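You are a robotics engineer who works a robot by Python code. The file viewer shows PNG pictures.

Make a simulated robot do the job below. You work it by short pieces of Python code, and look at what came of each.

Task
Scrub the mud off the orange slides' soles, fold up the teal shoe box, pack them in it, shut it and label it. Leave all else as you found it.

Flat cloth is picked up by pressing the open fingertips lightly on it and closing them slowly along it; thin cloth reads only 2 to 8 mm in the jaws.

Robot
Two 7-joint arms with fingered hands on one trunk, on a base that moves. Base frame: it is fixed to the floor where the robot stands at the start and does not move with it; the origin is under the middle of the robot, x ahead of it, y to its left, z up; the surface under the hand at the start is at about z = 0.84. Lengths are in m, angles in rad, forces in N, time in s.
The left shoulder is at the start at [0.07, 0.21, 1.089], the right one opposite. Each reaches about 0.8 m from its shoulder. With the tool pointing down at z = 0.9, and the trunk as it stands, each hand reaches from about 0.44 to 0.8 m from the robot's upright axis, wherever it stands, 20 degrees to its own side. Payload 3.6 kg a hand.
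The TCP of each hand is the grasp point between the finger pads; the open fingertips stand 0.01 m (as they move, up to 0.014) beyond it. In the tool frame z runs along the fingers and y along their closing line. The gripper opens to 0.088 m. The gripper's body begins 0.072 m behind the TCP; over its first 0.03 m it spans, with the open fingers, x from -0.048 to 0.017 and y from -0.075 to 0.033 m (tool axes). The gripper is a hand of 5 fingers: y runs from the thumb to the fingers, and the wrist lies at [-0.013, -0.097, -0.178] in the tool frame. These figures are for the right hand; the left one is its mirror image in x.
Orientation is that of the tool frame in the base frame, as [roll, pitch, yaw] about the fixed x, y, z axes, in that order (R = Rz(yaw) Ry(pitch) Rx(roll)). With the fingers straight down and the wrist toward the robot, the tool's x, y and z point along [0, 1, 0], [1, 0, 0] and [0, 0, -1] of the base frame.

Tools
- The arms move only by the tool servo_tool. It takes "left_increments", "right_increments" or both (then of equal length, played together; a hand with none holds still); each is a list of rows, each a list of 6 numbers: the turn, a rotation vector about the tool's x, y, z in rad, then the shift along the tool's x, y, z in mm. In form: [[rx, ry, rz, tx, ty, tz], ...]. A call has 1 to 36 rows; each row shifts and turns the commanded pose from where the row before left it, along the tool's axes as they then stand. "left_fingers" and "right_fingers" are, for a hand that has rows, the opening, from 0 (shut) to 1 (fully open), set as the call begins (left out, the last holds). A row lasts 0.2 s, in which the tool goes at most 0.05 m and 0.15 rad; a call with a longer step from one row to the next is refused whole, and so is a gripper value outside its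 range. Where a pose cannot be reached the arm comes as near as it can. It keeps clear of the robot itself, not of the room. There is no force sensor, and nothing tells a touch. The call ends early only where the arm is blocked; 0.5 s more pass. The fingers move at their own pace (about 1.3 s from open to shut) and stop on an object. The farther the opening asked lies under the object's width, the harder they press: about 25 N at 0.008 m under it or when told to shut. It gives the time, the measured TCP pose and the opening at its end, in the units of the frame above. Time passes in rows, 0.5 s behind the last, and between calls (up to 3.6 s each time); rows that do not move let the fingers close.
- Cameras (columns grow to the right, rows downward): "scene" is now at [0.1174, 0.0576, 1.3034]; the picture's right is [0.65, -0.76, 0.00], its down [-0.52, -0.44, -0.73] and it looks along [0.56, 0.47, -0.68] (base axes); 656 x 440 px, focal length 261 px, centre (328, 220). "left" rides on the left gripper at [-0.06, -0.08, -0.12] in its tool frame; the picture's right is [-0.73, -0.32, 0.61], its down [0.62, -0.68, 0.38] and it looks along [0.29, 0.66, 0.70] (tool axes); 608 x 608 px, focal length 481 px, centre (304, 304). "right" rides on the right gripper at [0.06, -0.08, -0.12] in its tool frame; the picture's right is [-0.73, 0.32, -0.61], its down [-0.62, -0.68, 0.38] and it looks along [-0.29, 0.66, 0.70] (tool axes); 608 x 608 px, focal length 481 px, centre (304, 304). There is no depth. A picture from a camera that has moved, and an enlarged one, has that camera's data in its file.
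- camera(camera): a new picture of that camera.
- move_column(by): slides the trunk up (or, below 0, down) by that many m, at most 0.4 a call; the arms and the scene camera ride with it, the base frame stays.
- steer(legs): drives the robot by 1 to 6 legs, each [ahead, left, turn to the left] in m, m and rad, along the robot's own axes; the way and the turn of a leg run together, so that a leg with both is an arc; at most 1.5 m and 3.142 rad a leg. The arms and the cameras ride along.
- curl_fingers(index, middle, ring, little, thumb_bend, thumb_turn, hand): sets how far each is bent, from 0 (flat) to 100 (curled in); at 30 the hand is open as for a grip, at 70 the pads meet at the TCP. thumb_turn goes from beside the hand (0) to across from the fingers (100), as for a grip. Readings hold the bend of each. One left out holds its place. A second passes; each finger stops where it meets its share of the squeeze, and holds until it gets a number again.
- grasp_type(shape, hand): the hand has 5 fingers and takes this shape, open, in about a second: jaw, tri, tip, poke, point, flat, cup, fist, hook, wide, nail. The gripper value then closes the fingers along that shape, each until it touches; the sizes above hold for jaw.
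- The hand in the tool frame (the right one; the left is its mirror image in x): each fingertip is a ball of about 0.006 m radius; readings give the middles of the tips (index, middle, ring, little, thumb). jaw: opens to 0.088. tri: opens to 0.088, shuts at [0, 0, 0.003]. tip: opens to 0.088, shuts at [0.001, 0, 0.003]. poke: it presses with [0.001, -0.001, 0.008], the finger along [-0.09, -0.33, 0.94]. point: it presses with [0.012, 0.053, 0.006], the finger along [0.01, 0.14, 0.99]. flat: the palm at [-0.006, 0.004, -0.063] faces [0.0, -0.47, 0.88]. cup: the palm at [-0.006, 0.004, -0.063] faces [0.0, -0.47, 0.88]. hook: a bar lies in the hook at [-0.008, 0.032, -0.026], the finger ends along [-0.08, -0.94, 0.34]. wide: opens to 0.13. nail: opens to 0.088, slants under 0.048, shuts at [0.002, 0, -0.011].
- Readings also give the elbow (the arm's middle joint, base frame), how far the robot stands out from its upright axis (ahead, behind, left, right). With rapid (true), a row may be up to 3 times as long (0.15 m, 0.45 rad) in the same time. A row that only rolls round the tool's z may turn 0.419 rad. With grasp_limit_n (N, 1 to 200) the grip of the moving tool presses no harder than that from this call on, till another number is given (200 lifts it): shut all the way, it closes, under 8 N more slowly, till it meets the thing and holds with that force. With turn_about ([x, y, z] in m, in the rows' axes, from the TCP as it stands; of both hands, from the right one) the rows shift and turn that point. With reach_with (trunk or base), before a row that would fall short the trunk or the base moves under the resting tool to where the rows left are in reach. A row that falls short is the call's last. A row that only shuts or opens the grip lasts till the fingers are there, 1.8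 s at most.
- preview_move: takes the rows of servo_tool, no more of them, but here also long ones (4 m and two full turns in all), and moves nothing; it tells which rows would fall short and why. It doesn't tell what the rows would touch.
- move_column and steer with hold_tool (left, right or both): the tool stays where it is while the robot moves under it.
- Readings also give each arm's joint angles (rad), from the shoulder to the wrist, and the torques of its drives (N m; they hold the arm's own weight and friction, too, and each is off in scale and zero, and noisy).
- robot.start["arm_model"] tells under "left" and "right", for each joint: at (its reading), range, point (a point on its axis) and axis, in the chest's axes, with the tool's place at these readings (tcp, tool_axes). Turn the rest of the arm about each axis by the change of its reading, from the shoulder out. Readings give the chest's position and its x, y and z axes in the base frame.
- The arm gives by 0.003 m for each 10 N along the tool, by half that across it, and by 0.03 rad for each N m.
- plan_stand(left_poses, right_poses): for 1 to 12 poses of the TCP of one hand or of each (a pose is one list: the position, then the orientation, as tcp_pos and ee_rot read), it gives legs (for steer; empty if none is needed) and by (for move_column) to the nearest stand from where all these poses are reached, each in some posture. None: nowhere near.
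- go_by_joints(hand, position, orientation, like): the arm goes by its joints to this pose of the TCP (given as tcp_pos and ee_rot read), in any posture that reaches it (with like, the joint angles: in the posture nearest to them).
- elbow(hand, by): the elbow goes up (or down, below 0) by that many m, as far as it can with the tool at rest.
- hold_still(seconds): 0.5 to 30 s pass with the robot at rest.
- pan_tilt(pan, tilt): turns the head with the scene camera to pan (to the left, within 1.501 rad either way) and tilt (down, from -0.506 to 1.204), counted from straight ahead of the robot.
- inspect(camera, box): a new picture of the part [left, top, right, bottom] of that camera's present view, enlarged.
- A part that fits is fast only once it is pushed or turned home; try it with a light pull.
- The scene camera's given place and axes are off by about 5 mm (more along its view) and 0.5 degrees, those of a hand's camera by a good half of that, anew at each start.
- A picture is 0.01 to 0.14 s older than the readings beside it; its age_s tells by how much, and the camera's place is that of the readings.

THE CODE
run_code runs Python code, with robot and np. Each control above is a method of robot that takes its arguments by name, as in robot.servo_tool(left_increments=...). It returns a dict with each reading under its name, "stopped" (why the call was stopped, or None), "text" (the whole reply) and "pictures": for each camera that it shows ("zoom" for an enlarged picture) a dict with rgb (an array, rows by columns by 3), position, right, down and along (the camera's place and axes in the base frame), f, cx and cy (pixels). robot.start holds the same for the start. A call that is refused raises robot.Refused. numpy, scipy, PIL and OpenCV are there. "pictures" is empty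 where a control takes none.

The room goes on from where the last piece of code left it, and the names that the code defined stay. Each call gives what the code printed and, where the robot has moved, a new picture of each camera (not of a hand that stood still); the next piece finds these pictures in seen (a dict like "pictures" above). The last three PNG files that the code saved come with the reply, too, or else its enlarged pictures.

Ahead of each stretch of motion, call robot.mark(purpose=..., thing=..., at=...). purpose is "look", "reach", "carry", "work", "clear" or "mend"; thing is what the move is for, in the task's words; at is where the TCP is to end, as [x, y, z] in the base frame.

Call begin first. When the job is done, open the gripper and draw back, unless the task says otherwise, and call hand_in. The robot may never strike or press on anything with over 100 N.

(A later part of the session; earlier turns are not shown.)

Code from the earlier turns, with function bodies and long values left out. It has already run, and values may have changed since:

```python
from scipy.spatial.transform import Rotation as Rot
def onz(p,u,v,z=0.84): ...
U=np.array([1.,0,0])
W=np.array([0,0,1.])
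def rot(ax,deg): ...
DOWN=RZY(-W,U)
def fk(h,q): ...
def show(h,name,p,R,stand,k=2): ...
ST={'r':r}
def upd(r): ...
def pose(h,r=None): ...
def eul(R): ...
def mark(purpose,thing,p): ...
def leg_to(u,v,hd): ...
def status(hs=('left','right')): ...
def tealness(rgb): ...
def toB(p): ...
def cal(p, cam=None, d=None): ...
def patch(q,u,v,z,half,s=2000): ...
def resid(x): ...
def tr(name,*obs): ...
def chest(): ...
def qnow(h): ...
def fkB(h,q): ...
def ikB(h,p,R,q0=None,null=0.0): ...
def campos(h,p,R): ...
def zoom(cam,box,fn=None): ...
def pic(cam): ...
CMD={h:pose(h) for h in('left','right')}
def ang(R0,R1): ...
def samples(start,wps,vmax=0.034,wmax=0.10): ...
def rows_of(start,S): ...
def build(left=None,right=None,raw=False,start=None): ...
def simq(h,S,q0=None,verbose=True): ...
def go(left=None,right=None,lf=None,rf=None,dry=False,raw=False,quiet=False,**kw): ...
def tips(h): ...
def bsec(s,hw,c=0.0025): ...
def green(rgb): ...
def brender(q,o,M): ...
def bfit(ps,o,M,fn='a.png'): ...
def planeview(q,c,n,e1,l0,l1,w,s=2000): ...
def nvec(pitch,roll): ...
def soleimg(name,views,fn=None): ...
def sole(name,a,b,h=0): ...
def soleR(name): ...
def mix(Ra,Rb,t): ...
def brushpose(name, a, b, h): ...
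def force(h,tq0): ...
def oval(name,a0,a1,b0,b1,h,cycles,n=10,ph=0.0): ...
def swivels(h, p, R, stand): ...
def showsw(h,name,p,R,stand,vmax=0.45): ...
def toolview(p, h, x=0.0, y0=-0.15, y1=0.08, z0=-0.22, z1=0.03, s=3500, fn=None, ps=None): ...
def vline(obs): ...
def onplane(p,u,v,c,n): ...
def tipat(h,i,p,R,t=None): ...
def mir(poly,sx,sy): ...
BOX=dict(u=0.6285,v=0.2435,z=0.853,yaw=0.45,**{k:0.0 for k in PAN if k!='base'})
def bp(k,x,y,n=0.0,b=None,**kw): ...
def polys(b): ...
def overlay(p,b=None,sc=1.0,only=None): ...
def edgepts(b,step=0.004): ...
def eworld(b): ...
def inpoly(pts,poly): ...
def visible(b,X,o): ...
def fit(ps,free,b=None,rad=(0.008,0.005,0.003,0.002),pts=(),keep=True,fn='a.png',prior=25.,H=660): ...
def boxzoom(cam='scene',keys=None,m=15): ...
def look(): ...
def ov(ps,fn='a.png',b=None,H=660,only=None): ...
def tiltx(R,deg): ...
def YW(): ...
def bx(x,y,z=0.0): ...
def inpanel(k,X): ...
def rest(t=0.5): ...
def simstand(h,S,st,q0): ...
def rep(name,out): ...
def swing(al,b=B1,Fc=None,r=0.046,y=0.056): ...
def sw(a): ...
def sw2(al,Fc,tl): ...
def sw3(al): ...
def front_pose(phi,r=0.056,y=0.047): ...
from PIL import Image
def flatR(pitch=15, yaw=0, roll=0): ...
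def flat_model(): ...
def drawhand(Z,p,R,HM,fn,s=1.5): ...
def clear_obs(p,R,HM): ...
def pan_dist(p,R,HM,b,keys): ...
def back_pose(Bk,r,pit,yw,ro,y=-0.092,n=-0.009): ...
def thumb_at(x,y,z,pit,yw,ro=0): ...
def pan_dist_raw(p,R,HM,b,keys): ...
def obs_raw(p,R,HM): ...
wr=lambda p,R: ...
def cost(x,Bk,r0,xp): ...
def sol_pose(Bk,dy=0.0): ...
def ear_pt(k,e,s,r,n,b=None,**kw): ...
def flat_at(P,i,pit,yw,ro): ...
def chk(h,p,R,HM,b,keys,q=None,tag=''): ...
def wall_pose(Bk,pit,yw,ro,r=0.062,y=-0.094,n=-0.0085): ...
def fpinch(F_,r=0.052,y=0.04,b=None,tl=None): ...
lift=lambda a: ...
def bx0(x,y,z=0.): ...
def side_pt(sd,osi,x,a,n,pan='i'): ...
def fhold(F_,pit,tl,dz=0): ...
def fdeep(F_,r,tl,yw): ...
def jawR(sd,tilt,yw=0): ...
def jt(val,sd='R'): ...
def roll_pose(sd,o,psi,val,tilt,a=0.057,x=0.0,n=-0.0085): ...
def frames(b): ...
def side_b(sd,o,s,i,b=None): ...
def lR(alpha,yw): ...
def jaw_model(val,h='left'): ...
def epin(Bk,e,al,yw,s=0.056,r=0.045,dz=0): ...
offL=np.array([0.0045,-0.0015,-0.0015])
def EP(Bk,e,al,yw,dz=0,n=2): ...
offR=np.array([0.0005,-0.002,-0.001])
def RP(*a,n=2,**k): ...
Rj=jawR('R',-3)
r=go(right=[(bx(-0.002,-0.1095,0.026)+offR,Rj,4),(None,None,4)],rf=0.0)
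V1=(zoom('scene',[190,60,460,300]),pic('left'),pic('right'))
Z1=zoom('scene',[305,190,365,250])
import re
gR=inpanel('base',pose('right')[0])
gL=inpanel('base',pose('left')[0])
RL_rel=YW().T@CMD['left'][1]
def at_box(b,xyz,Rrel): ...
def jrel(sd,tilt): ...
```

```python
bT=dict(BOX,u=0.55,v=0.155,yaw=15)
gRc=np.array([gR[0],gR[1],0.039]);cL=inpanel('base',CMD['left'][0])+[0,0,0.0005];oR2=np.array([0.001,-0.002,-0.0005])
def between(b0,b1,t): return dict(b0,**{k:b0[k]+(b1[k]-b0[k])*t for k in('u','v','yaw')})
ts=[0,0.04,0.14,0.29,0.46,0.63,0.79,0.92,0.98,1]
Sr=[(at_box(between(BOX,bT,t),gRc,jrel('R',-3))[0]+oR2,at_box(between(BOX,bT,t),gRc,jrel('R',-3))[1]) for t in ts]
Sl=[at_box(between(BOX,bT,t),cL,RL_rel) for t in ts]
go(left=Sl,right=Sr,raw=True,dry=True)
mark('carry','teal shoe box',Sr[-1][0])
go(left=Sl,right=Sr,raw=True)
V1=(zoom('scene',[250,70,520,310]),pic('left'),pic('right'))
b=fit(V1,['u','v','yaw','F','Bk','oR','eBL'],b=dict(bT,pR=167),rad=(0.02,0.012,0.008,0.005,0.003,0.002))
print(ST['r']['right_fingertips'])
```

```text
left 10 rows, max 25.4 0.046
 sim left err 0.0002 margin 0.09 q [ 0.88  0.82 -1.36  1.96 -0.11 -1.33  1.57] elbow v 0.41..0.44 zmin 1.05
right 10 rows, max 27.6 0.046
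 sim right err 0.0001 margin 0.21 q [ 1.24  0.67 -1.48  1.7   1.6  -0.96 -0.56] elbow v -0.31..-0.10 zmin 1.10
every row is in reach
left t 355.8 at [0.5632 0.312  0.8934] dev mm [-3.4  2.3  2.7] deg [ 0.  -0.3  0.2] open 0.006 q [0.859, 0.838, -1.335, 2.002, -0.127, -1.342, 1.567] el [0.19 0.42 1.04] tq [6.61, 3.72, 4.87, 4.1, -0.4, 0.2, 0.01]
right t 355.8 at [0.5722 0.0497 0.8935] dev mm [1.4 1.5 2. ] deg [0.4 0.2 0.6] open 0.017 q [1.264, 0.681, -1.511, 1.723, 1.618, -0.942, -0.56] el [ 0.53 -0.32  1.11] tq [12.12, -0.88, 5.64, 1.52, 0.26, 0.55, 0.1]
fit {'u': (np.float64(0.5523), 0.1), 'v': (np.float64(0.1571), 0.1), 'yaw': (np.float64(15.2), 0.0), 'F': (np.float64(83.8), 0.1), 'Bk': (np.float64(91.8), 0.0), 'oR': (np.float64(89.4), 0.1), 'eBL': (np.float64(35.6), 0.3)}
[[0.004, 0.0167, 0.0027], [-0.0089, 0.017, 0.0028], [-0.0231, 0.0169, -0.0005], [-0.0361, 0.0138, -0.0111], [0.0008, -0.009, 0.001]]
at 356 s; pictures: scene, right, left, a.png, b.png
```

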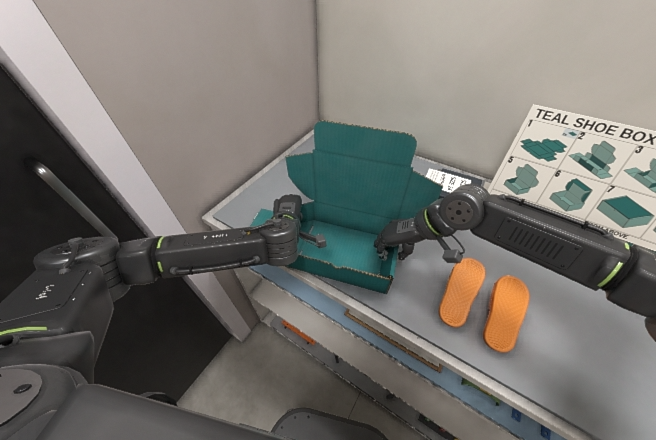

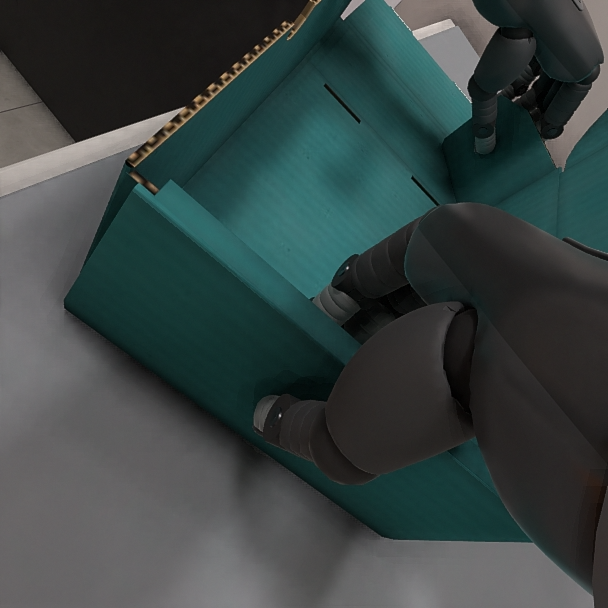

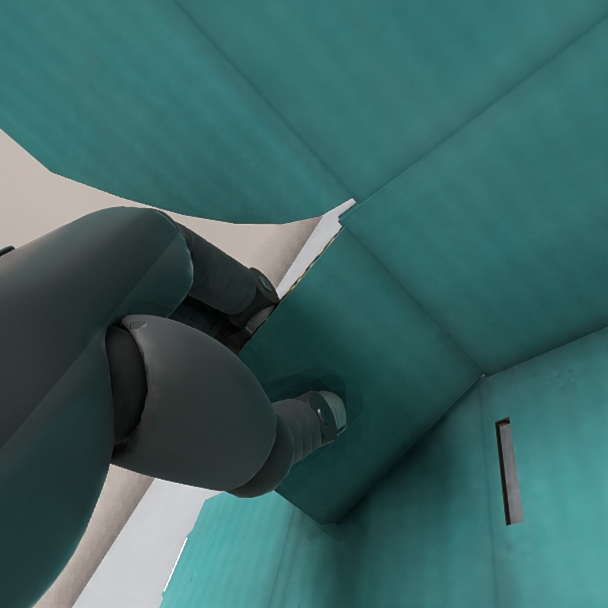

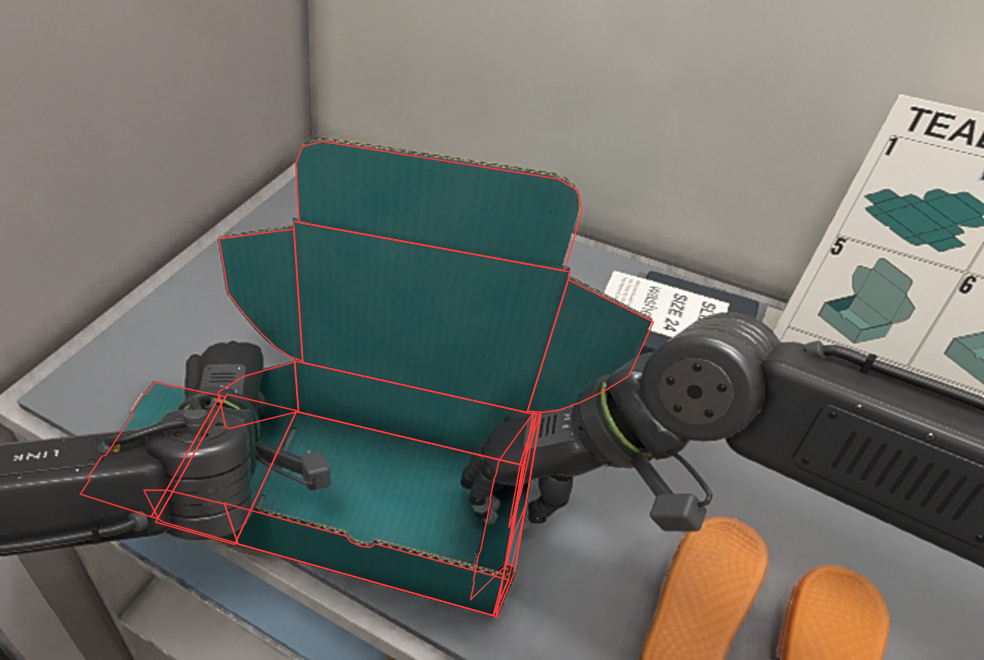

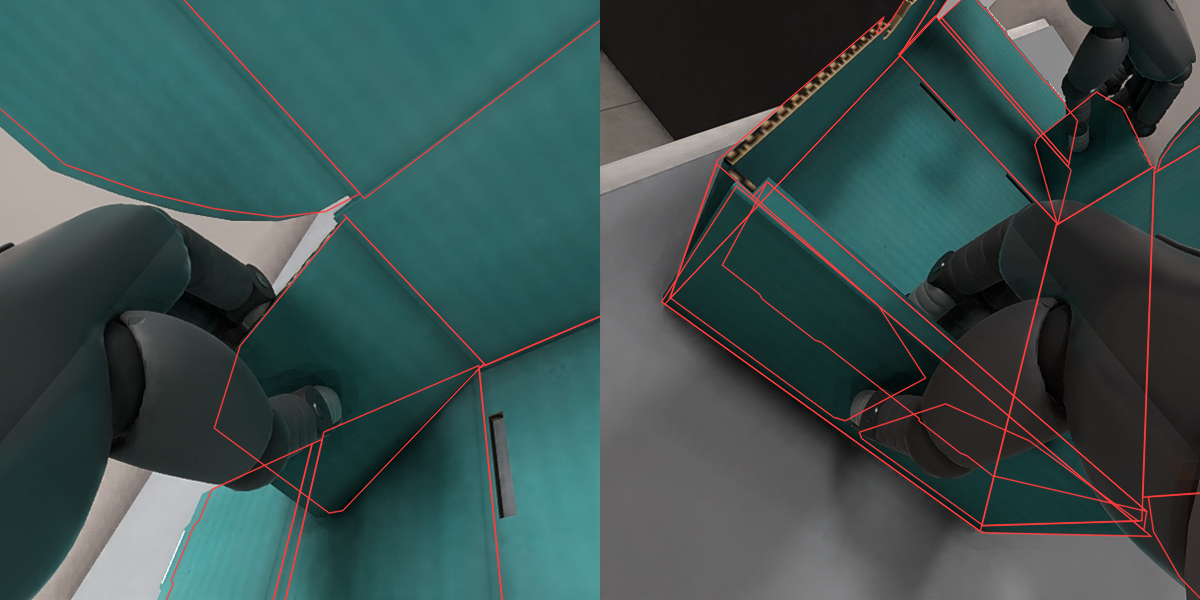

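```python
def tilt_pose(sd,tl,y,z,x=-0.004):
    sy=1 if sd=='L' else -1
    return bx(x,sy*y,z)+(oR2 if sd=='R' else offL),jawR(sd,tl)
Wr=[(*tilt_pose('R',-12,0.1125,0.039),3),(*tilt_pose('R',-23,0.1195,0.037),3),(None,None,3)]
mark('work','teal shoe box: right inner wall into its slots',Wr[1][0])
r=go(right=Wr,rf=0.0)
print(r['right_fingertips'],r['right_bend'],pose('left')[0]-CMD['left'][0])
V1=(zoom('scene',[250,70,520,310]),pic('left'),pic('right'))
b=fit(V1,['u','v','yaw','F','Bk','oR','rol'],rad=(0.008,0.005,0.003,0.002),fn=None)
print(np.round([inpanel('base',t) for t in tips('right')],4))
Z1=zoom('scene',[355,225,425,300])
Image.fromarray(np.clip(Z1['rgb'].astype(float)*1.8,0,255).astype(np.uint8)).save('a.png')
```

```text
right t 357.8 at [0.5796 0.0441 0.8917] dev mm [-1.2  5.4  2.2] deg [0.9 0.  0.5] open 0.0138 q [1.389, 0.52, -1.618, 1.637, 1.497, -1.197, -0.393] el [ 0.54 -0.26  1.14] tq [10.83, 1.84, 2.44, 0.35, -0.25, -0.95, 0.07]
[[0.0044, 0.0133, 0.0022], [-0.009, 0.0154, 0.0022], [-0.0226, 0.0143, -0.0005], [-0.0365, 0.0122, -0.0108], [0.0005, -0.005, 0.0001]] [65.0, 63.0, 64.0, 66.0, 68.0, 100.0] [-0.0037  0.0023  0.0027]
fit {'u': (np.float64(0.5561), 0.1), 'v': (np.float64(0.1537), 0.1), 'yaw': (np.float64(17.4), 0.1), 'F': (np.float64(83.5), 0.1), 'Bk': (np.float64(91.8), 0.0), 'oR': (np.float64(90.2), 0.1), 'rol': (np.float64(-0.1), 0.1)}
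[[-0.0144 -0.1     0.0314]
 [-0.001  -0.0985  0.0307]
 [ 0.0126 -0.0989  0.0337]
 [ 0.0265 -0.0974  0.0441]
 [-0.011  -0.1163  0.0402]]
at 358 s; pictures: scene, right, a.png
```

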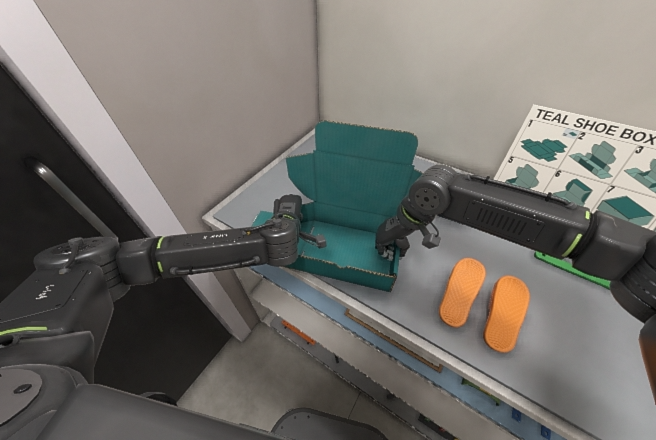

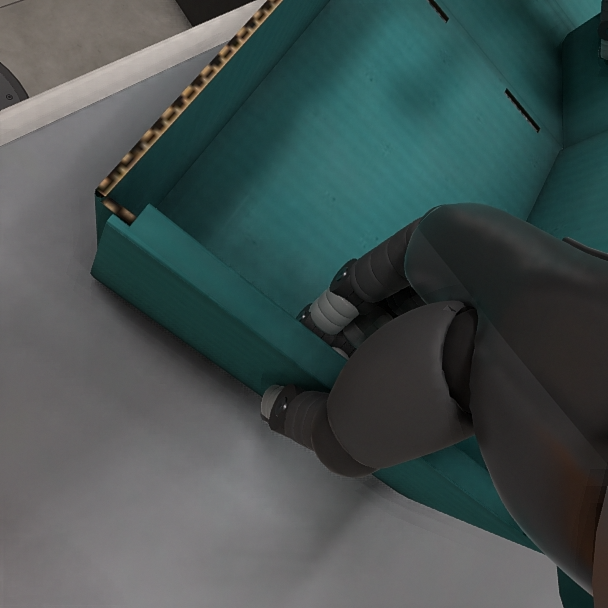

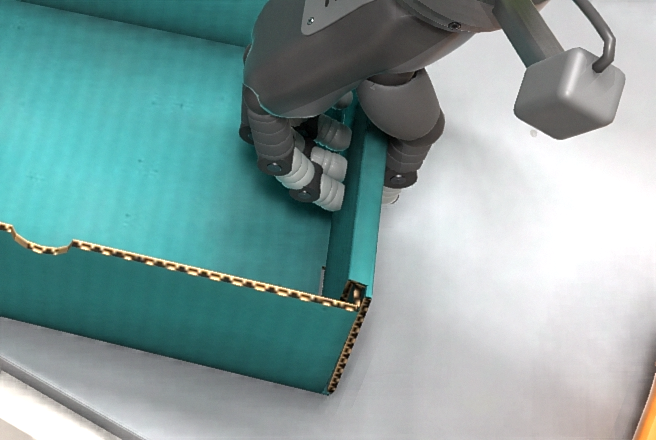

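```python
print([l for l in r['text'].split('\n') if not re.match(r'(left|right|clock|trunk|robot|stands|chest|head)',l)])
Wr=[(*tilt_pose('R',-14,0.113,0.031),3),(None,None,2)]
r=go(right=Wr)
print(r['right_fingertips'],[l for l in r['text'].split('\n') if not re.match(r'(left|right|clock|trunk|robot|stands|chest|head)',l)])
Z1=zoom('scene',[355,225,425,300])
Image.fromarray(np.clip(Z1['rgb'].astype(float)*1.8,0,255).astype(np.uint8)).save('a.png')
```

```text
[]
right t 358.9 at [0.5845 0.0455 0.8893] dev mm [-2.6  2.7  5.6] deg [0.6 0.1 0.5] open 0.0133 q [1.326, 0.581, -1.555, 1.625, 1.566, -1.101, -0.545] el [ 0.54 -0.28  1.12] tq [8.89, 1.11, 1.81, -1.57, -1.14, 0.55, -0.11]
[[0.0034, 0.011, 0.0022], [-0.0072, 0.0118, 0.0016], [-0.0232, 0.0133, -0.0025], [-0.0365, 0.0122, -0.0108], [0.0018, -0.0046, 0.0017]] []
at 359 s; pictures: scene, right, a.png
```

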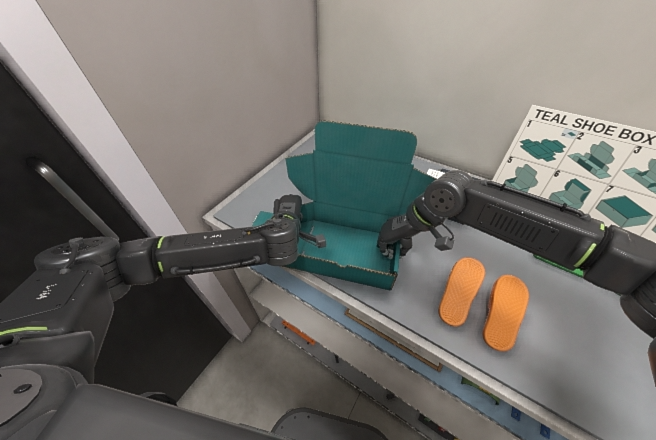

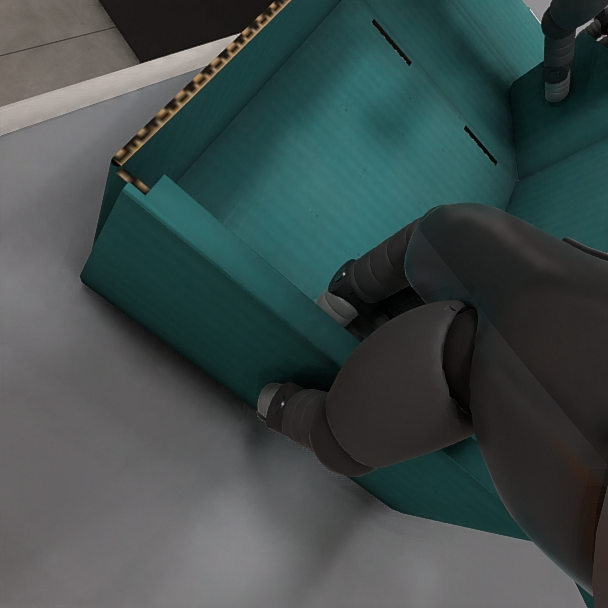

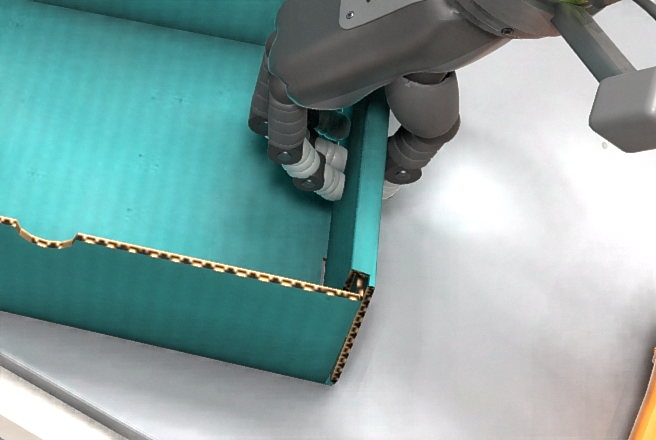

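```python
pr,Rr=CMD['right']
r=go(right=[(pr+[0,0,-0.004],None,2),(None,None,1)])
r=go(right=[(None,None,2),(pr+[0,0,0.012],None,3),(None,None,2)],rf=0.4)
V1=(zoom('scene',[250,70,520,310]),pic('left'),pic('right'))
b=fit(V1,['u','v','yaw','F','Bk','oR','pR'],b=dict(BOX,pR=178,rol=0),rad=(0.008,0.005,0.003,0.002),fn=None)
Z1=zoom('scene',[355,225,425,300])
Image.fromarray(np.clip(Z1['rgb'].astype(float)*1.8,0,255).astype(np.uint8)).save('a.png')
```

```text
right t 359.7 at [0.5851 0.0466 0.8887] dev mm [-1.9  3.9  9. ] deg [0.7 0.  0.6] open 0.0134 q [1.339, 0.579, -1.576, 1.618, 1.578, -1.084, -0.55] el [ 0.54 -0.28  1.13] tq [7.94, 0.8, -0.28, -1.84, -1.62, 0.46, -0.19]
right t 362.4 at [0.5876 0.0459 0.8961] dev mm [0.6 3.2 0.4] deg [ 0.5 -0.1  0.3] open 0.0358 q [1.354, 0.588, -1.569, 1.637, 1.583, -1.103, -0.532] el [ 0.54 -0.28  1.13] tq [13.64, -0.72, 5.21, 0.85, 0.28, 0.22, 0.02]
fit {'u': (np.float64(0.559), 0.1), 'v': (np.float64(0.1538), 0.1), 'yaw': (np.float64(18.6), 0.0), 'F': (np.float64(83.4), 0.1), 'Bk': (np.float64(91.9), 0.0), 'oR': (np.float64(90.2), 0.1), 'pR': (np.float64(177.1), 0.4)}
at 362 s; pictures: scene, right, a.png
```

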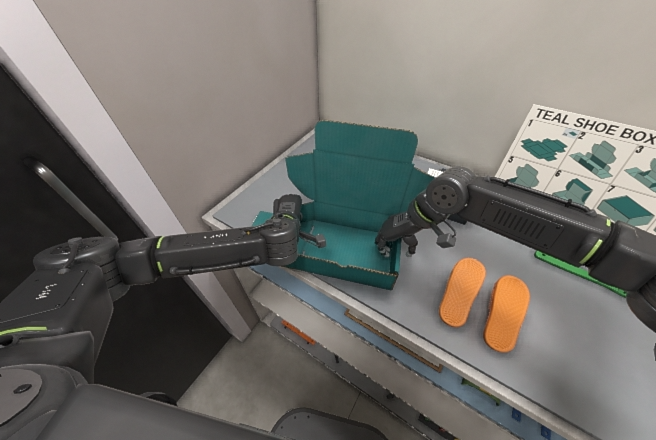

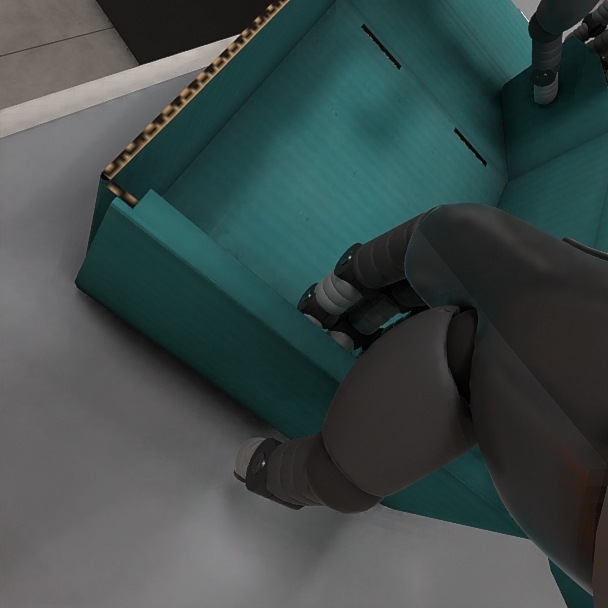

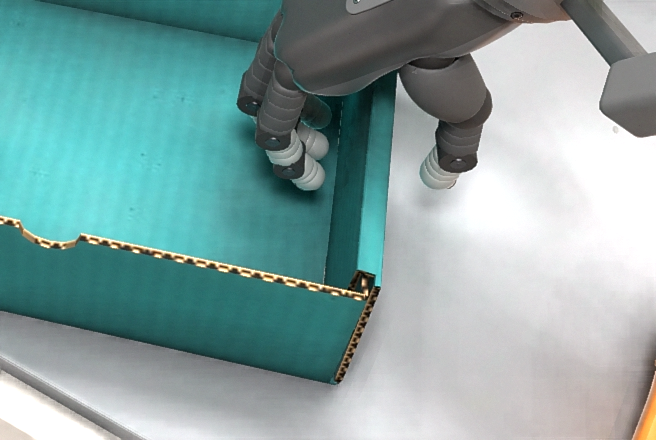

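```python
BOX.update(pR=178,eBR=90,eFR=90)
J3=jaw_model(0.3);J0=jaw_model(0.03)
def tip_pose(P,tip,al,yw): R=lR(al,yw);return P-R@tip+offL,R
offL=np.array([0.0035,-0.002,-0.0015])
q=None;LB=[]
for e,s,al,yw in[(36,0.056,26,16),(62,0.058,24,6),(90,0.058,24,0),(118,0.058,26,-4),(146,0.058,28,-6)]:
    p,R=tip_pose(ear_pt('eBL',e,s,0.048,-0.0085,Bk=87),J3[0,:3],al,yw);LB.append((p,R,2))
    q=chk('left',p-offL,R,J3,dict(BOX,Bk=87,eBL=e),['F','eFL','eBL','Bk','lid','dL'],q,e)
LF=[]
for e,s,al,yw,i in[(0,0.052,16,0,0),(30,0.056,16,-4,0),(60,0.056,12,-12,0),(90,0.056,8,-20,29),(118,0.057,4,-32,29),(146,0.058,0,-45,29)]:
    p,R=tip_pose(ear_pt('eFL',e,s,0.048,-0.0095 if e else -0.028,F=85),J0[i,:3],al,yw);LF.append((p,R,2))
    q=chk('left',p-offL,R,J0,dict(BOX,F=85,Bk=86,eBL=85,eFL=e),['F','eFL','eBL','Bk','lid','dL'],q,e)
```

```text
36 0.0 [ 0.85  0.89 -1.32  2.07 -0.07 -1.38  1.56] el [0.18 0.42 1.05] {'mat': 0.028} {'eBL': (0.001, 0)}
62 0.0 [ 0.86  0.98 -1.34  2.16 -0.03 -1.23  1.5 ] el [0.16 0.43 1.07] {} {'eBL': (0.001, 0)}
90 0.0 [ 0.86  0.98 -1.36  2.19 -0.03 -1.18  1.46] el [0.16 0.43 1.06] {} {'eBL': (0.0, 1)}
118 0.0 [ 0.86  0.92 -1.38  2.17 -0.09 -1.15  1.44] el [0.17 0.43 1.06] {'mat': 0.029} {'eBL': (-0.002, 1)}
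146 0.0 [ 0.87  0.85 -1.39  2.1  -0.12 -1.12  1.44] el [0.19 0.42 1.05] {'mat': 0.027} {'F': (0.018, 35), 'eBL': (-0.004, 1)}
0 0.018 [ 0.82  1.3  -1.49  2.49 -0.03 -1.17  1.55] el [0.08 0.46 1.11] {} {'eFL': (0.004, 2)}
30 0.0 [ 0.91  1.28 -1.45  2.42  0.11 -1.06  1.43] el [0.09 0.46 1.12] {} {'eFL': (-0.008, 1)}
60 0.0001 [ 1.01  1.22 -1.44  2.31  0.36 -0.94  1.21] el [0.11 0.46 1.12] {} {'eFL': (-0.007, 1)}
90 0.0001 [ 1.11  1.08 -1.46  2.18  0.59 -0.92  0.99] el [0.15 0.45 1.12] {} {'eFL': (-0.007, 0), 'eBL': (0.001, 6)}
118 0.0001 [ 1.2   1.01 -1.51  2.11  0.82 -0.87  0.72] el [0.18 0.45 1.12] {} {'eFL': (-0.004, 0), 'eBL': (-0.0, 15)}
146 0.0 [ 1.27  0.94 -1.56  2.07  1.03 -0.85  0.46] el [0.2  0.44 1.13] {} {'eFL': (-0.001, 30)}
at 362 s; pictures: none, as the robot has not moved
```

```python
LF=[];q=None
for e,s,al,yw in[(0,0.052,10,-4),(30,0.055,8,-16),(60,0.055,6,-32),(90,0.056,6,-48),(118,0.057,8,-62),(147,0.058,10,-74)]:
    p,R=tip_pose(ear_pt('eFL',e,s,0.053,-0.0088 if e else -0.016,F=85),J3[29,:3],al,yw);LF.append((p,R,2))
    q=chk('left',p-offL,R,J3,dict(BOX,F=85,Bk=86,eBL=85,eFL=e),['F','eFL','eBL','Bk','lid','dL'],q,e)
LB[0]=(*tip_pose(ear_pt('eBL',36,0.056,0.048,-0.0095,Bk=87),J3[0,:3],24,14),2)
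LB[-1]=(*tip_pose(ear_pt('eBL',146,0.058,0.05,-0.011,Bk=87),J3[0,:3],30,-6),2)
LM=[(*tip_pose(bx(0.012,0.122,0.056),J3[0,:3],24,-4),3),(*tip_pose(bx(-0.02,0.152,0.092),J3[0,:3],16,-4),3),(*tip_pose(bx(-0.102,0.163,0.096),J3[29,:3],10,-4),3),(*LF[0][:2],2)]
S=build(left=LM,start={'left':LB[-1][:2]})['left']
print([pan_dist(p-offL,R,J3,dict(BOX,F=84,eFL=0),['eFL'])['eFL'] for p,R in S])
go(left=LB+LM+LF[1:],dry=True);
```

```text
0 0.0001 [ 0.88  1.25 -1.34  2.44  0.32 -1.15  1.32] el [0.09 0.46 1.11] {} {'eFL': (0.008, 29)}
30 0.0 [ 0.98  1.23 -1.34  2.28  0.57 -0.92  1.  ] el [0.11 0.46 1.12] {} {'eFL': (0.001, 29)}
60 0.0 [ 1.1   1.16 -1.39  2.12  0.9  -0.77  0.56] el [0.13 0.46 1.12] {} {'eFL': (0.001, 29), 'eBL': (0.006, 6)}
90 0.0 [ 1.18  1.07 -1.45  2.    1.23 -0.7   0.12] el [0.16 0.45 1.13] {} {'eFL': (0.001, 29), 'eBL': (-0.002, 15)}
118 0.0 [ 1.21  1.   -1.47  1.94  1.5  -0.67 -0.26] el [0.18 0.45 1.12] {} {'eFL': (0.001, 29)}
147 0.0001 [ 1.19  0.96 -1.47  1.92  1.69 -0.7  -0.55] el [0.19 0.44 1.12] {} {'eFL': (0.001, 29)}
[(0.018, 35), (0.025, 35), (0.02, 33), (0.02, 32), (0.024, 30), (0.023, 30), (0.014, 29), (0.017, 29), (0.022, 29), (0.007, 29), (0.007, 29)]
left 31 rows, max 25.6 0.145
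 sim left err 0.0014 margin 0.02 q [ 1.22  0.94 -1.5   1.91  1.7  -0.68 -0.55] elbow v 0.41..0.46 zmin 1.04
every row is in reach
at 362 s; pictures: scene
```

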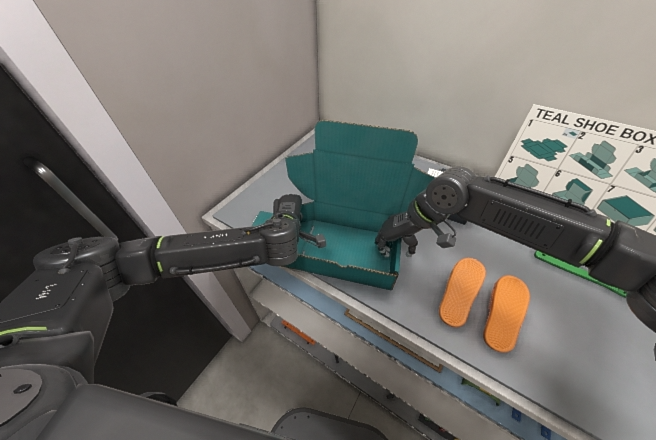

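```python
mark('reach','teal shoe box: hold by the right wall',tilt_pose('R',-8,0.1105,0.03)[0])
go(right=[(*tilt_pose('R',-10,0.1115,0.040),3),(*tilt_pose('R',-8,0.1105,0.030),3)],rf=0.0)
mark('work','teal shoe box: left back ear',LB[-1][0])
go(left=LB,lf=0.3)
V1=(zoom('scene',[250,70,520,310]),pic('left'),pic('right'))
b=fit(V1,['u','v','yaw','F','Bk','eBL'],b=dict(BOX,eBL=142,Bk=85),rad=(0.012,0.008,0.005,0.003,0.002))
```

```text
right t 364.2 at [0.5914 0.0469 0.8822] dev mm [-0.   1.1 -0.3] deg [ 0.2 -0.3  0.5] open 0.0087 q [1.285, 0.614, -1.529, 1.602, 1.632, -1.03, -0.66] el [ 0.53 -0.29  1.11] tq [12.74, -0.21, 5.11, 1.36, 0.4, 0.41, 0.04]
left t 366.9 at [0.5559 0.2303 0.8979] dev mm [-4.5 -0.3  1.1] deg [ 0.  -0.3  0.1] open 0.0299 q [0.853, 0.853, -1.4, 2.122, -0.195, -1.129, 1.47] el [0.18 0.41 1.04] tq [6.64, 3.3, 5.3, 4.44, -0.49, 0.36, 0.07]
fit {'u': (np.float64(0.5727), 0.1), 'v': (np.float64(0.1555), 0.1), 'yaw': (np.float64(11.6), 0.0), 'F': (np.float64(83.5), 0.1), 'Bk': (np.float64(91.9), 0.0), 'eBL': (np.float64(132.7), 0.2)}
at 367 s; pictures: scene, right, left, a.png, b.png
```

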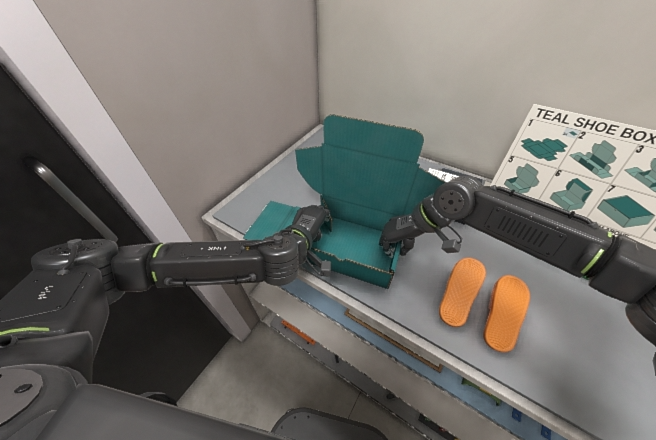

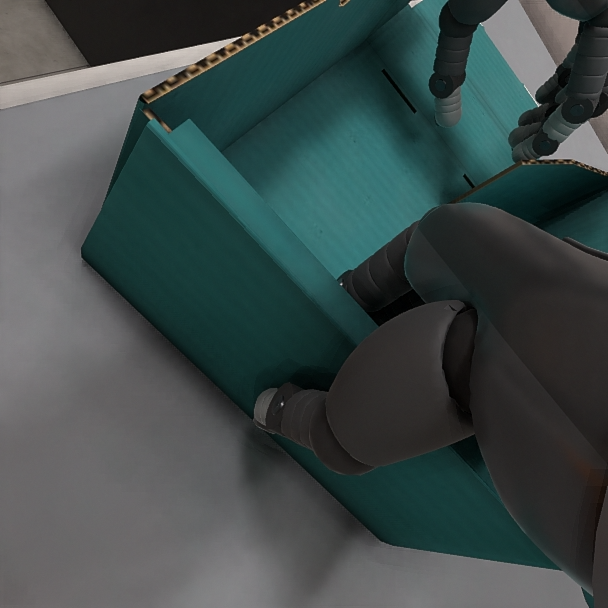

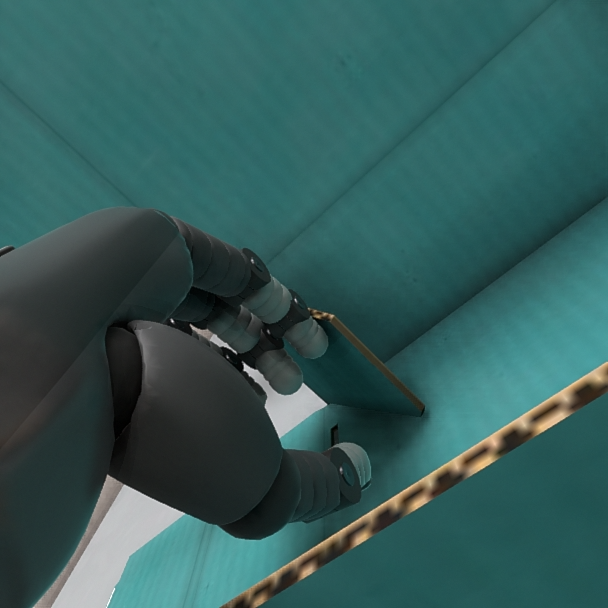

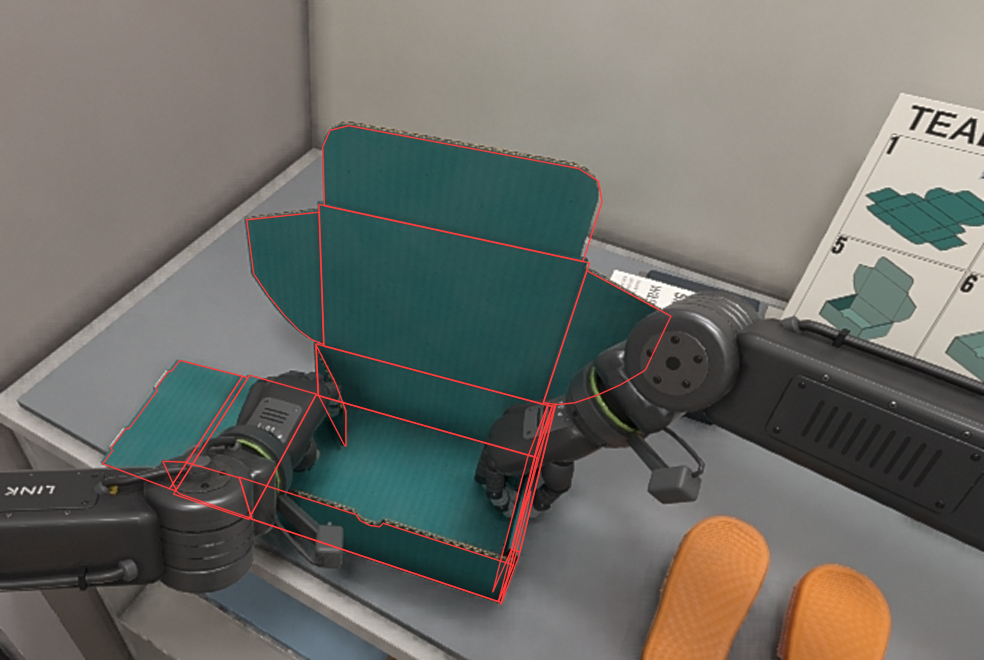

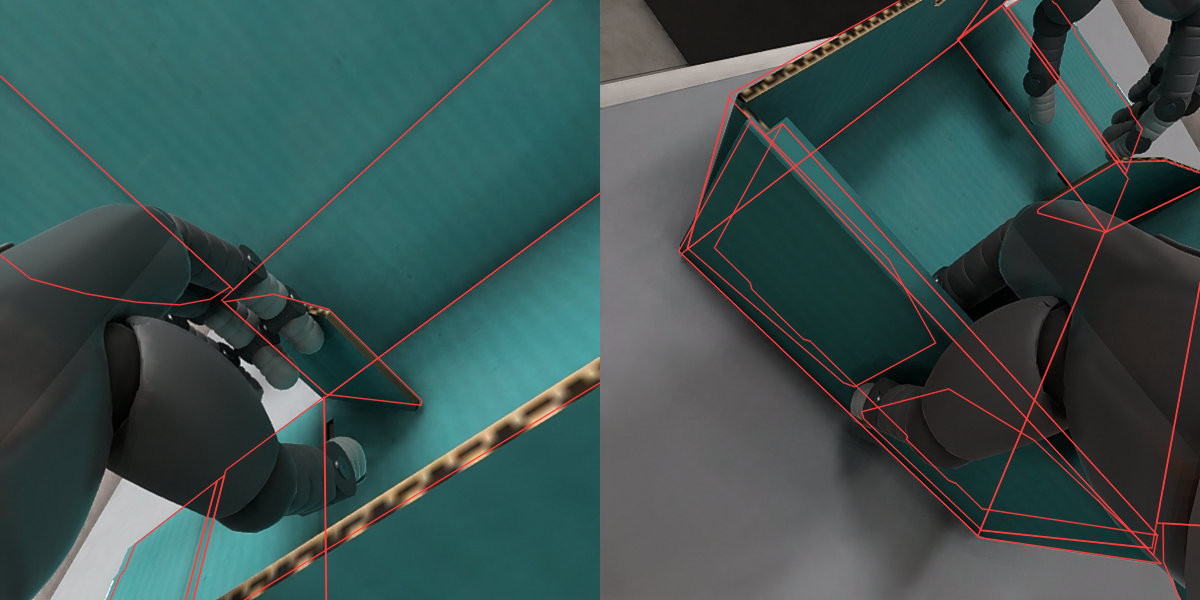

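```python
pr,Rr=CMD['right']
go(right=[(pr+[0,0,-0.011],None,3)])
print(inpanel('base',pose('right')[0]))
```

```text
right t 368.1 at [0.5916 0.0479 0.8794] dev mm [0.1 2.1 7.9] deg [ 0.6 -0.3  0.1] open 0.0073 q [1.274, 0.611, -1.525, 1.595, 1.627, -1.021, -0.661] el [ 0.53 -0.29  1.11] tq [5.44, -1.13, -0.86, 0.35, -0.5, -0.27, -0.12]
[-0.0033 -0.1092  0.0264]
at 368 s; pictures: scene, right
```

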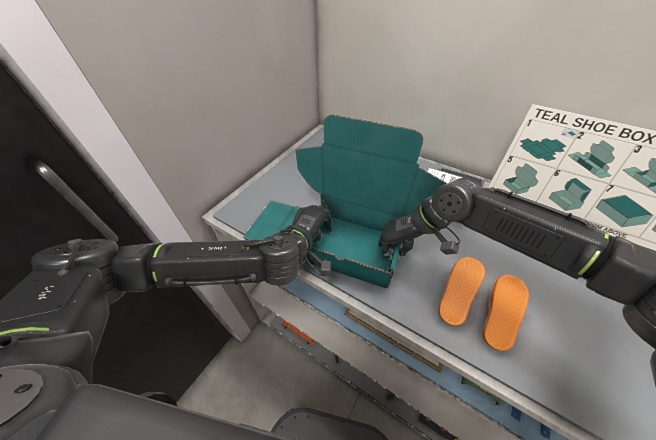

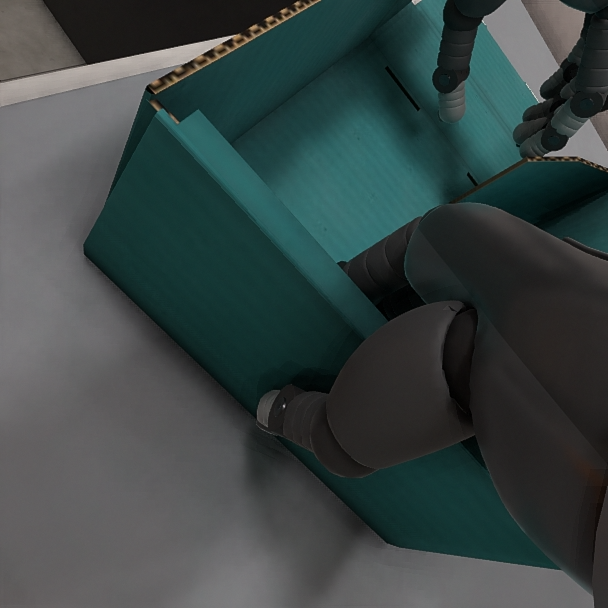

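```python
Pe=tip_pose(ear_pt('eBL',147,0.058,0.05,-0.012,Bk=91),J3[0,:3],30,0)
print(Pe[0]-CMD['left'][0])
go(left=[(*Pe,3)])
V1=(zoom('scene',[250,70,520,310]),pic('left'),pic('right'))
b=fit(V1,['u','v','yaw','F','Bk','eBL'],b=dict(BOX,eBL=145,Bk=90),rad=(0.012,0.008,0.005,0.003,0.002),fn=None)
rest(4)
LF=[(*tip_pose(ear_pt('eFL',e,s,0.053,-0.0088 if e else -0.016,F=85),J3[29,:3],al,yw),n) for e,s,al,yw,n in[(0,0.052,10,-4,2),(30,0.055,8,-16,2),(60,0.055,6,-32,2),(90,0.056,6,-48,2),(118,0.057,8,-62,2),(149,0.058,10,-74,3)]]
LM=[(*tip_pose(bx(0.014,0.122,0.056),J3[0,:3],24,-2),3),(*tip_pose(bx(-0.02,0.152,0.092),J3[0,:3],16,-4),3),(*tip_pose(bx(-0.102,0.163,0.096),J3[29,:3],10,-4),3)]
mark('work','teal shoe box: left front ear',LF[-1][0])
go(left=LM+LF)
V1=(zoom('scene',[250,70,520,310]),pic('left'),pic('right'))
b=fit(V1,['u','v','yaw','F','Bk','eBL','eFL'],b=dict(BOX,eBL=86,eFL=143),rad=(0.012,0.008,0.005,0.003,0.002))
```

```text
[ 0.0195 -0.0014 -0.0028]
left t 370.1 at [0.5756 0.2306 0.896 ] dev mm [-4.4  1.4  2.1] deg [-0.  -0.4  0.1] open 0.0305 q [0.871, 0.806, -1.389, 2.037, -0.173, -1.073, 1.452] el [0.2  0.41 1.04] tq [6.94, 2.23, 5.15, 3.7, -0.47, 0.25, 0.01]
fit {'u': (np.float64(0.572), 0.1), 'v': (np.float64(0.1554), 0.1), 'yaw': (np.float64(11.4), 0.0), 'F': (np.float64(87.6), 0.1), 'Bk': (np.float64(91.8), 0.0), 'eBL': (np.float64(148.5), 0.2)}
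left t 379.1 at [0.5237 0.1925 0.9144] dev mm [-2.   1.4  1.4] deg [-0.1 -0.3  0.1] open 0.0255 q [1.225, 0.885, -1.477, 1.772, 1.887, -0.78, -0.817] el [0.21 0.44 1.11] tq [7.93, 1.56, 6.02, 2.08, 0.3, 0.45, 0.04]
fit {'u': (np.float64(0.5719), 0.1), 'v': (np.float64(0.1554), 0.1), 'yaw': (np.float64(11.4), 0.0), 'F': (np.float64(87.3), 0.2), 'Bk': (np.float64(91.7), 0.0), 'eBL': (np.float64(77.6), 0.3), 'eFL': (np.float64(149.1), 0.2)}
at 379 s; pictures: scene, left, a.png, b.png
```

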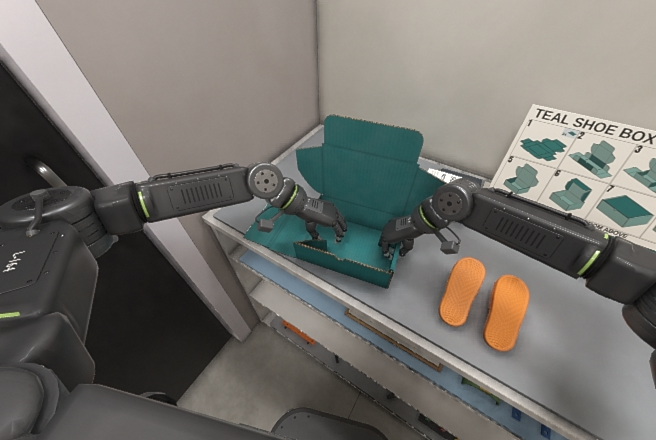

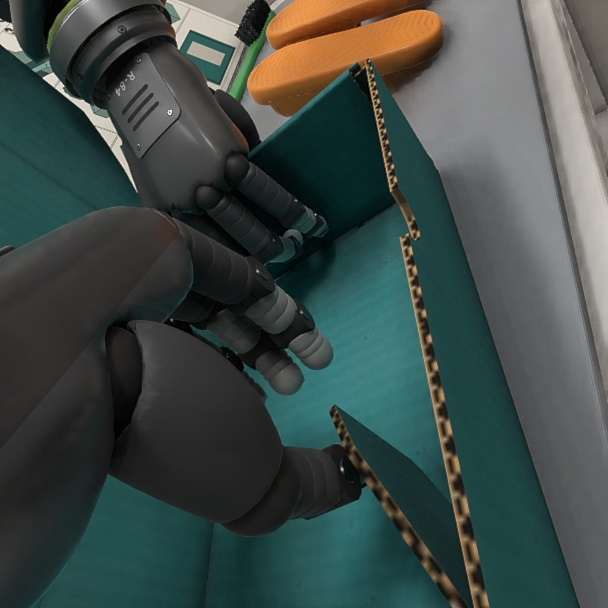

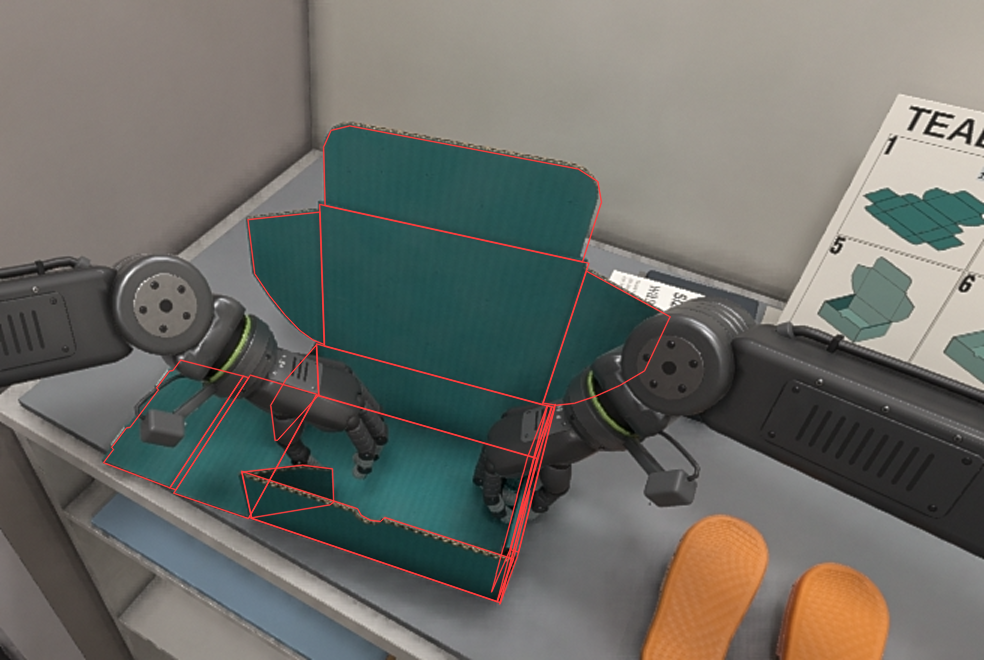

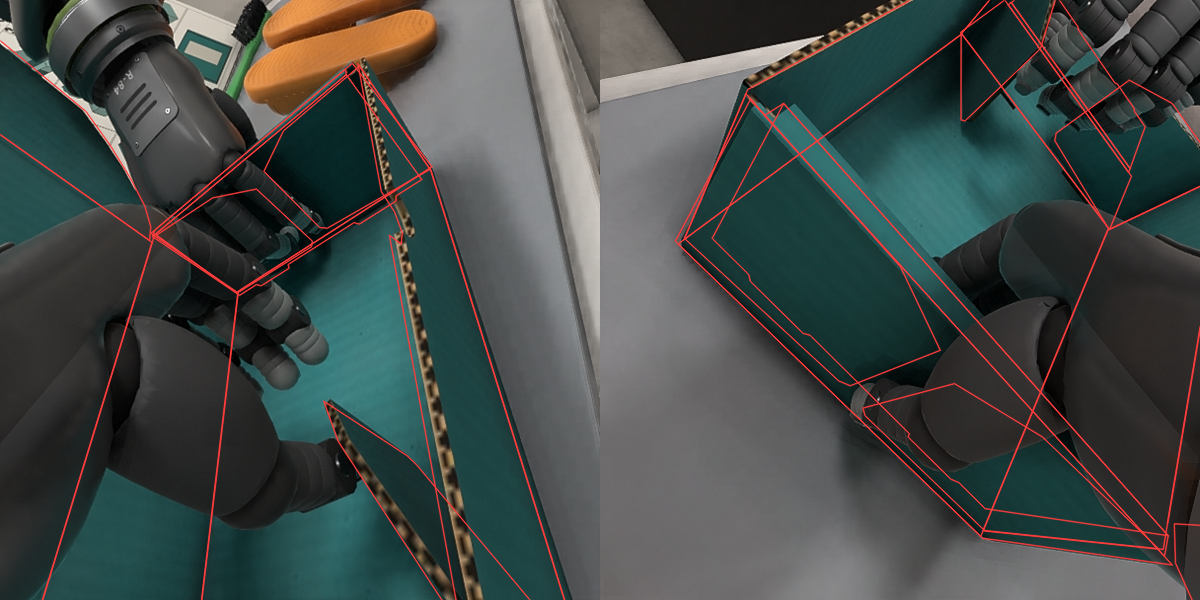

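```python
rest(4)
BOX.update(eFL=86,eBL=82,F=86)
bT=dict(BOX,u=0.57,v=0.12,yaw=25)
def tilted(b,rol,lift=0.):
    e=bp('base',0,-0.1145,-0.0014,b=dict(b,rol=0))+[0,0,lift];c=e+rot(W,b['yaw'])@rot(U,rol)@[0,0.1145,0.0014]
    return dict(b,u=c[0],v=c[1],z=c[2],rol=rol)
gR=inpanel('base',pose('right')[0]);RRrel=jrel('R',-8)
def rgrip(b,dz=0,dyaw=0.):
    R,t=frames(b)['base'];return t+R@gR+oR2+[0,0,dz],R@rot(W,dyaw)@RRrel
print(np.degrees(Rot.from_matrix(YW().T@CMD['right'][1]@RRrel.T).as_rotvec()))
bU=tilted(bT,33,0.012)
JR0=jaw_model(0.05,'right');J7=jaw_model(0.75)
q=chk('right',*rgrip(bU,0,3),JR0,bU,['dR'],None,'tilted');q=chk('right',*rgrip(bT,0,3),JR0,bT,['dR'],q,'flat')
B_=dict(BOX);BOX.update(bT)
q=None
for a in [(60,0,0.75,33,0.05,-0.14),(60,0,0.75,33,0.05,0),(89,16,0.75,33,0.055,0),(91,45,0.75,35,0.057,0),(90,76,0.75,33,0.057,0),(90,118,0.75,12,0.06,0),(90,156,0.38,0,0.048,0)]:
    p,R,th=roll_pose('L',*a);q=chk('left',p,R,J7,bU if a[0]==60 else side_b('L',a[0],a[1]/2,a[1]/2),['iL','oL','dL','F'],q,a);print('   wrist',np.round(p+R@J7[-2,:3],3))
q=chk('left',*tilt_pose('L',-23,0.1195,0.037),J0,bT,['dL','F'],q,'T1')
BOX.update(B_)
```

```text
[0.     0.     7.2102]
tilted 0.0 [ 1.    0.73 -1.21  1.3   2.27 -1.14 -1.54] el [ 0.5  -0.34  1.06] {'mat': 0.024, 'sl3': 0.01} {'dR': (0.018, 36)}
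flat 0.0 [ 1.3   0.62 -1.55  1.47  1.78 -1.1  -0.98] el [ 0.53 -0.3   1.12] {'mat': 0.015} {'dR': (0.018, 36)}
(60, 0, 0.75, 33, 0.05, -0.14) 0.0001 [ 0.77  1.53 -1.26  2.05  2.77 -0.84 -1.83] el [0.02 0.46 1.17] {} {}
   wrist [0.285 0.426 1.041]
(60, 0, 0.75, 33, 0.05, 0) 0.0001 [ 0.94  1.13 -1.17  1.49  2.61 -1.11 -1.63] el [0.13 0.45 1.11] {} {}
   wrist [0.412 0.486 1.041]
(89, 16, 0.75, 33, 0.055, 0) 0.0 [ 1.02  1.05 -1.21  1.64  2.51 -0.93 -1.43] el [0.16 0.45 1.11] {} {'iL': (0.001, 0)}
   wrist [0.445 0.414 1.068]
(91, 45, 0.75, 35, 0.057, 0) 0.0 [ 1.    0.97 -1.22  1.64  2.5  -0.86 -1.44] el [0.17 0.44 1.09] {} {'iL': (0.001, 0), 'oL': (0.019, 29)}
   wrist [0.458 0.386 1.051]
(90, 76, 0.75, 33, 0.057, 0) 0.0 [ 1.    0.92 -1.26  1.62  2.45 -0.81 -1.43] el [0.19 0.43 1.08] {} {'iL': (0.001, 0), 'oL': (0.0, 29)}
   wrist [0.467 0.367 1.034]
(90, 118, 0.75, 12, 0.06, 0) 0.0 [ 1.26  0.86 -1.55  1.67  2.06 -0.78 -1.02] el [0.22 0.43 1.12] {} {'iL': (0.001, 5), 'oL': (0.006, 29)}
   wrist [0.487 0.325 1.06 ]
(90, 156, 0.38, 0, 0.048, 0) 0.0001 [ 1.38  0.81 -1.68  1.68  1.88 -0.84 -0.82] el [0.24 0.43 1.14] {} {'iL': (0.015, 20), 'oL': (0.01, 32)}
   wrist [0.496 0.305 1.07 ]
T1 0.0 [ 1.55  0.64 -1.85  1.65  1.65 -1.06 -0.51] el [0.29 0.4  1.18] {'mat': 0.025} {}
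at 383 s; pictures: scene
```

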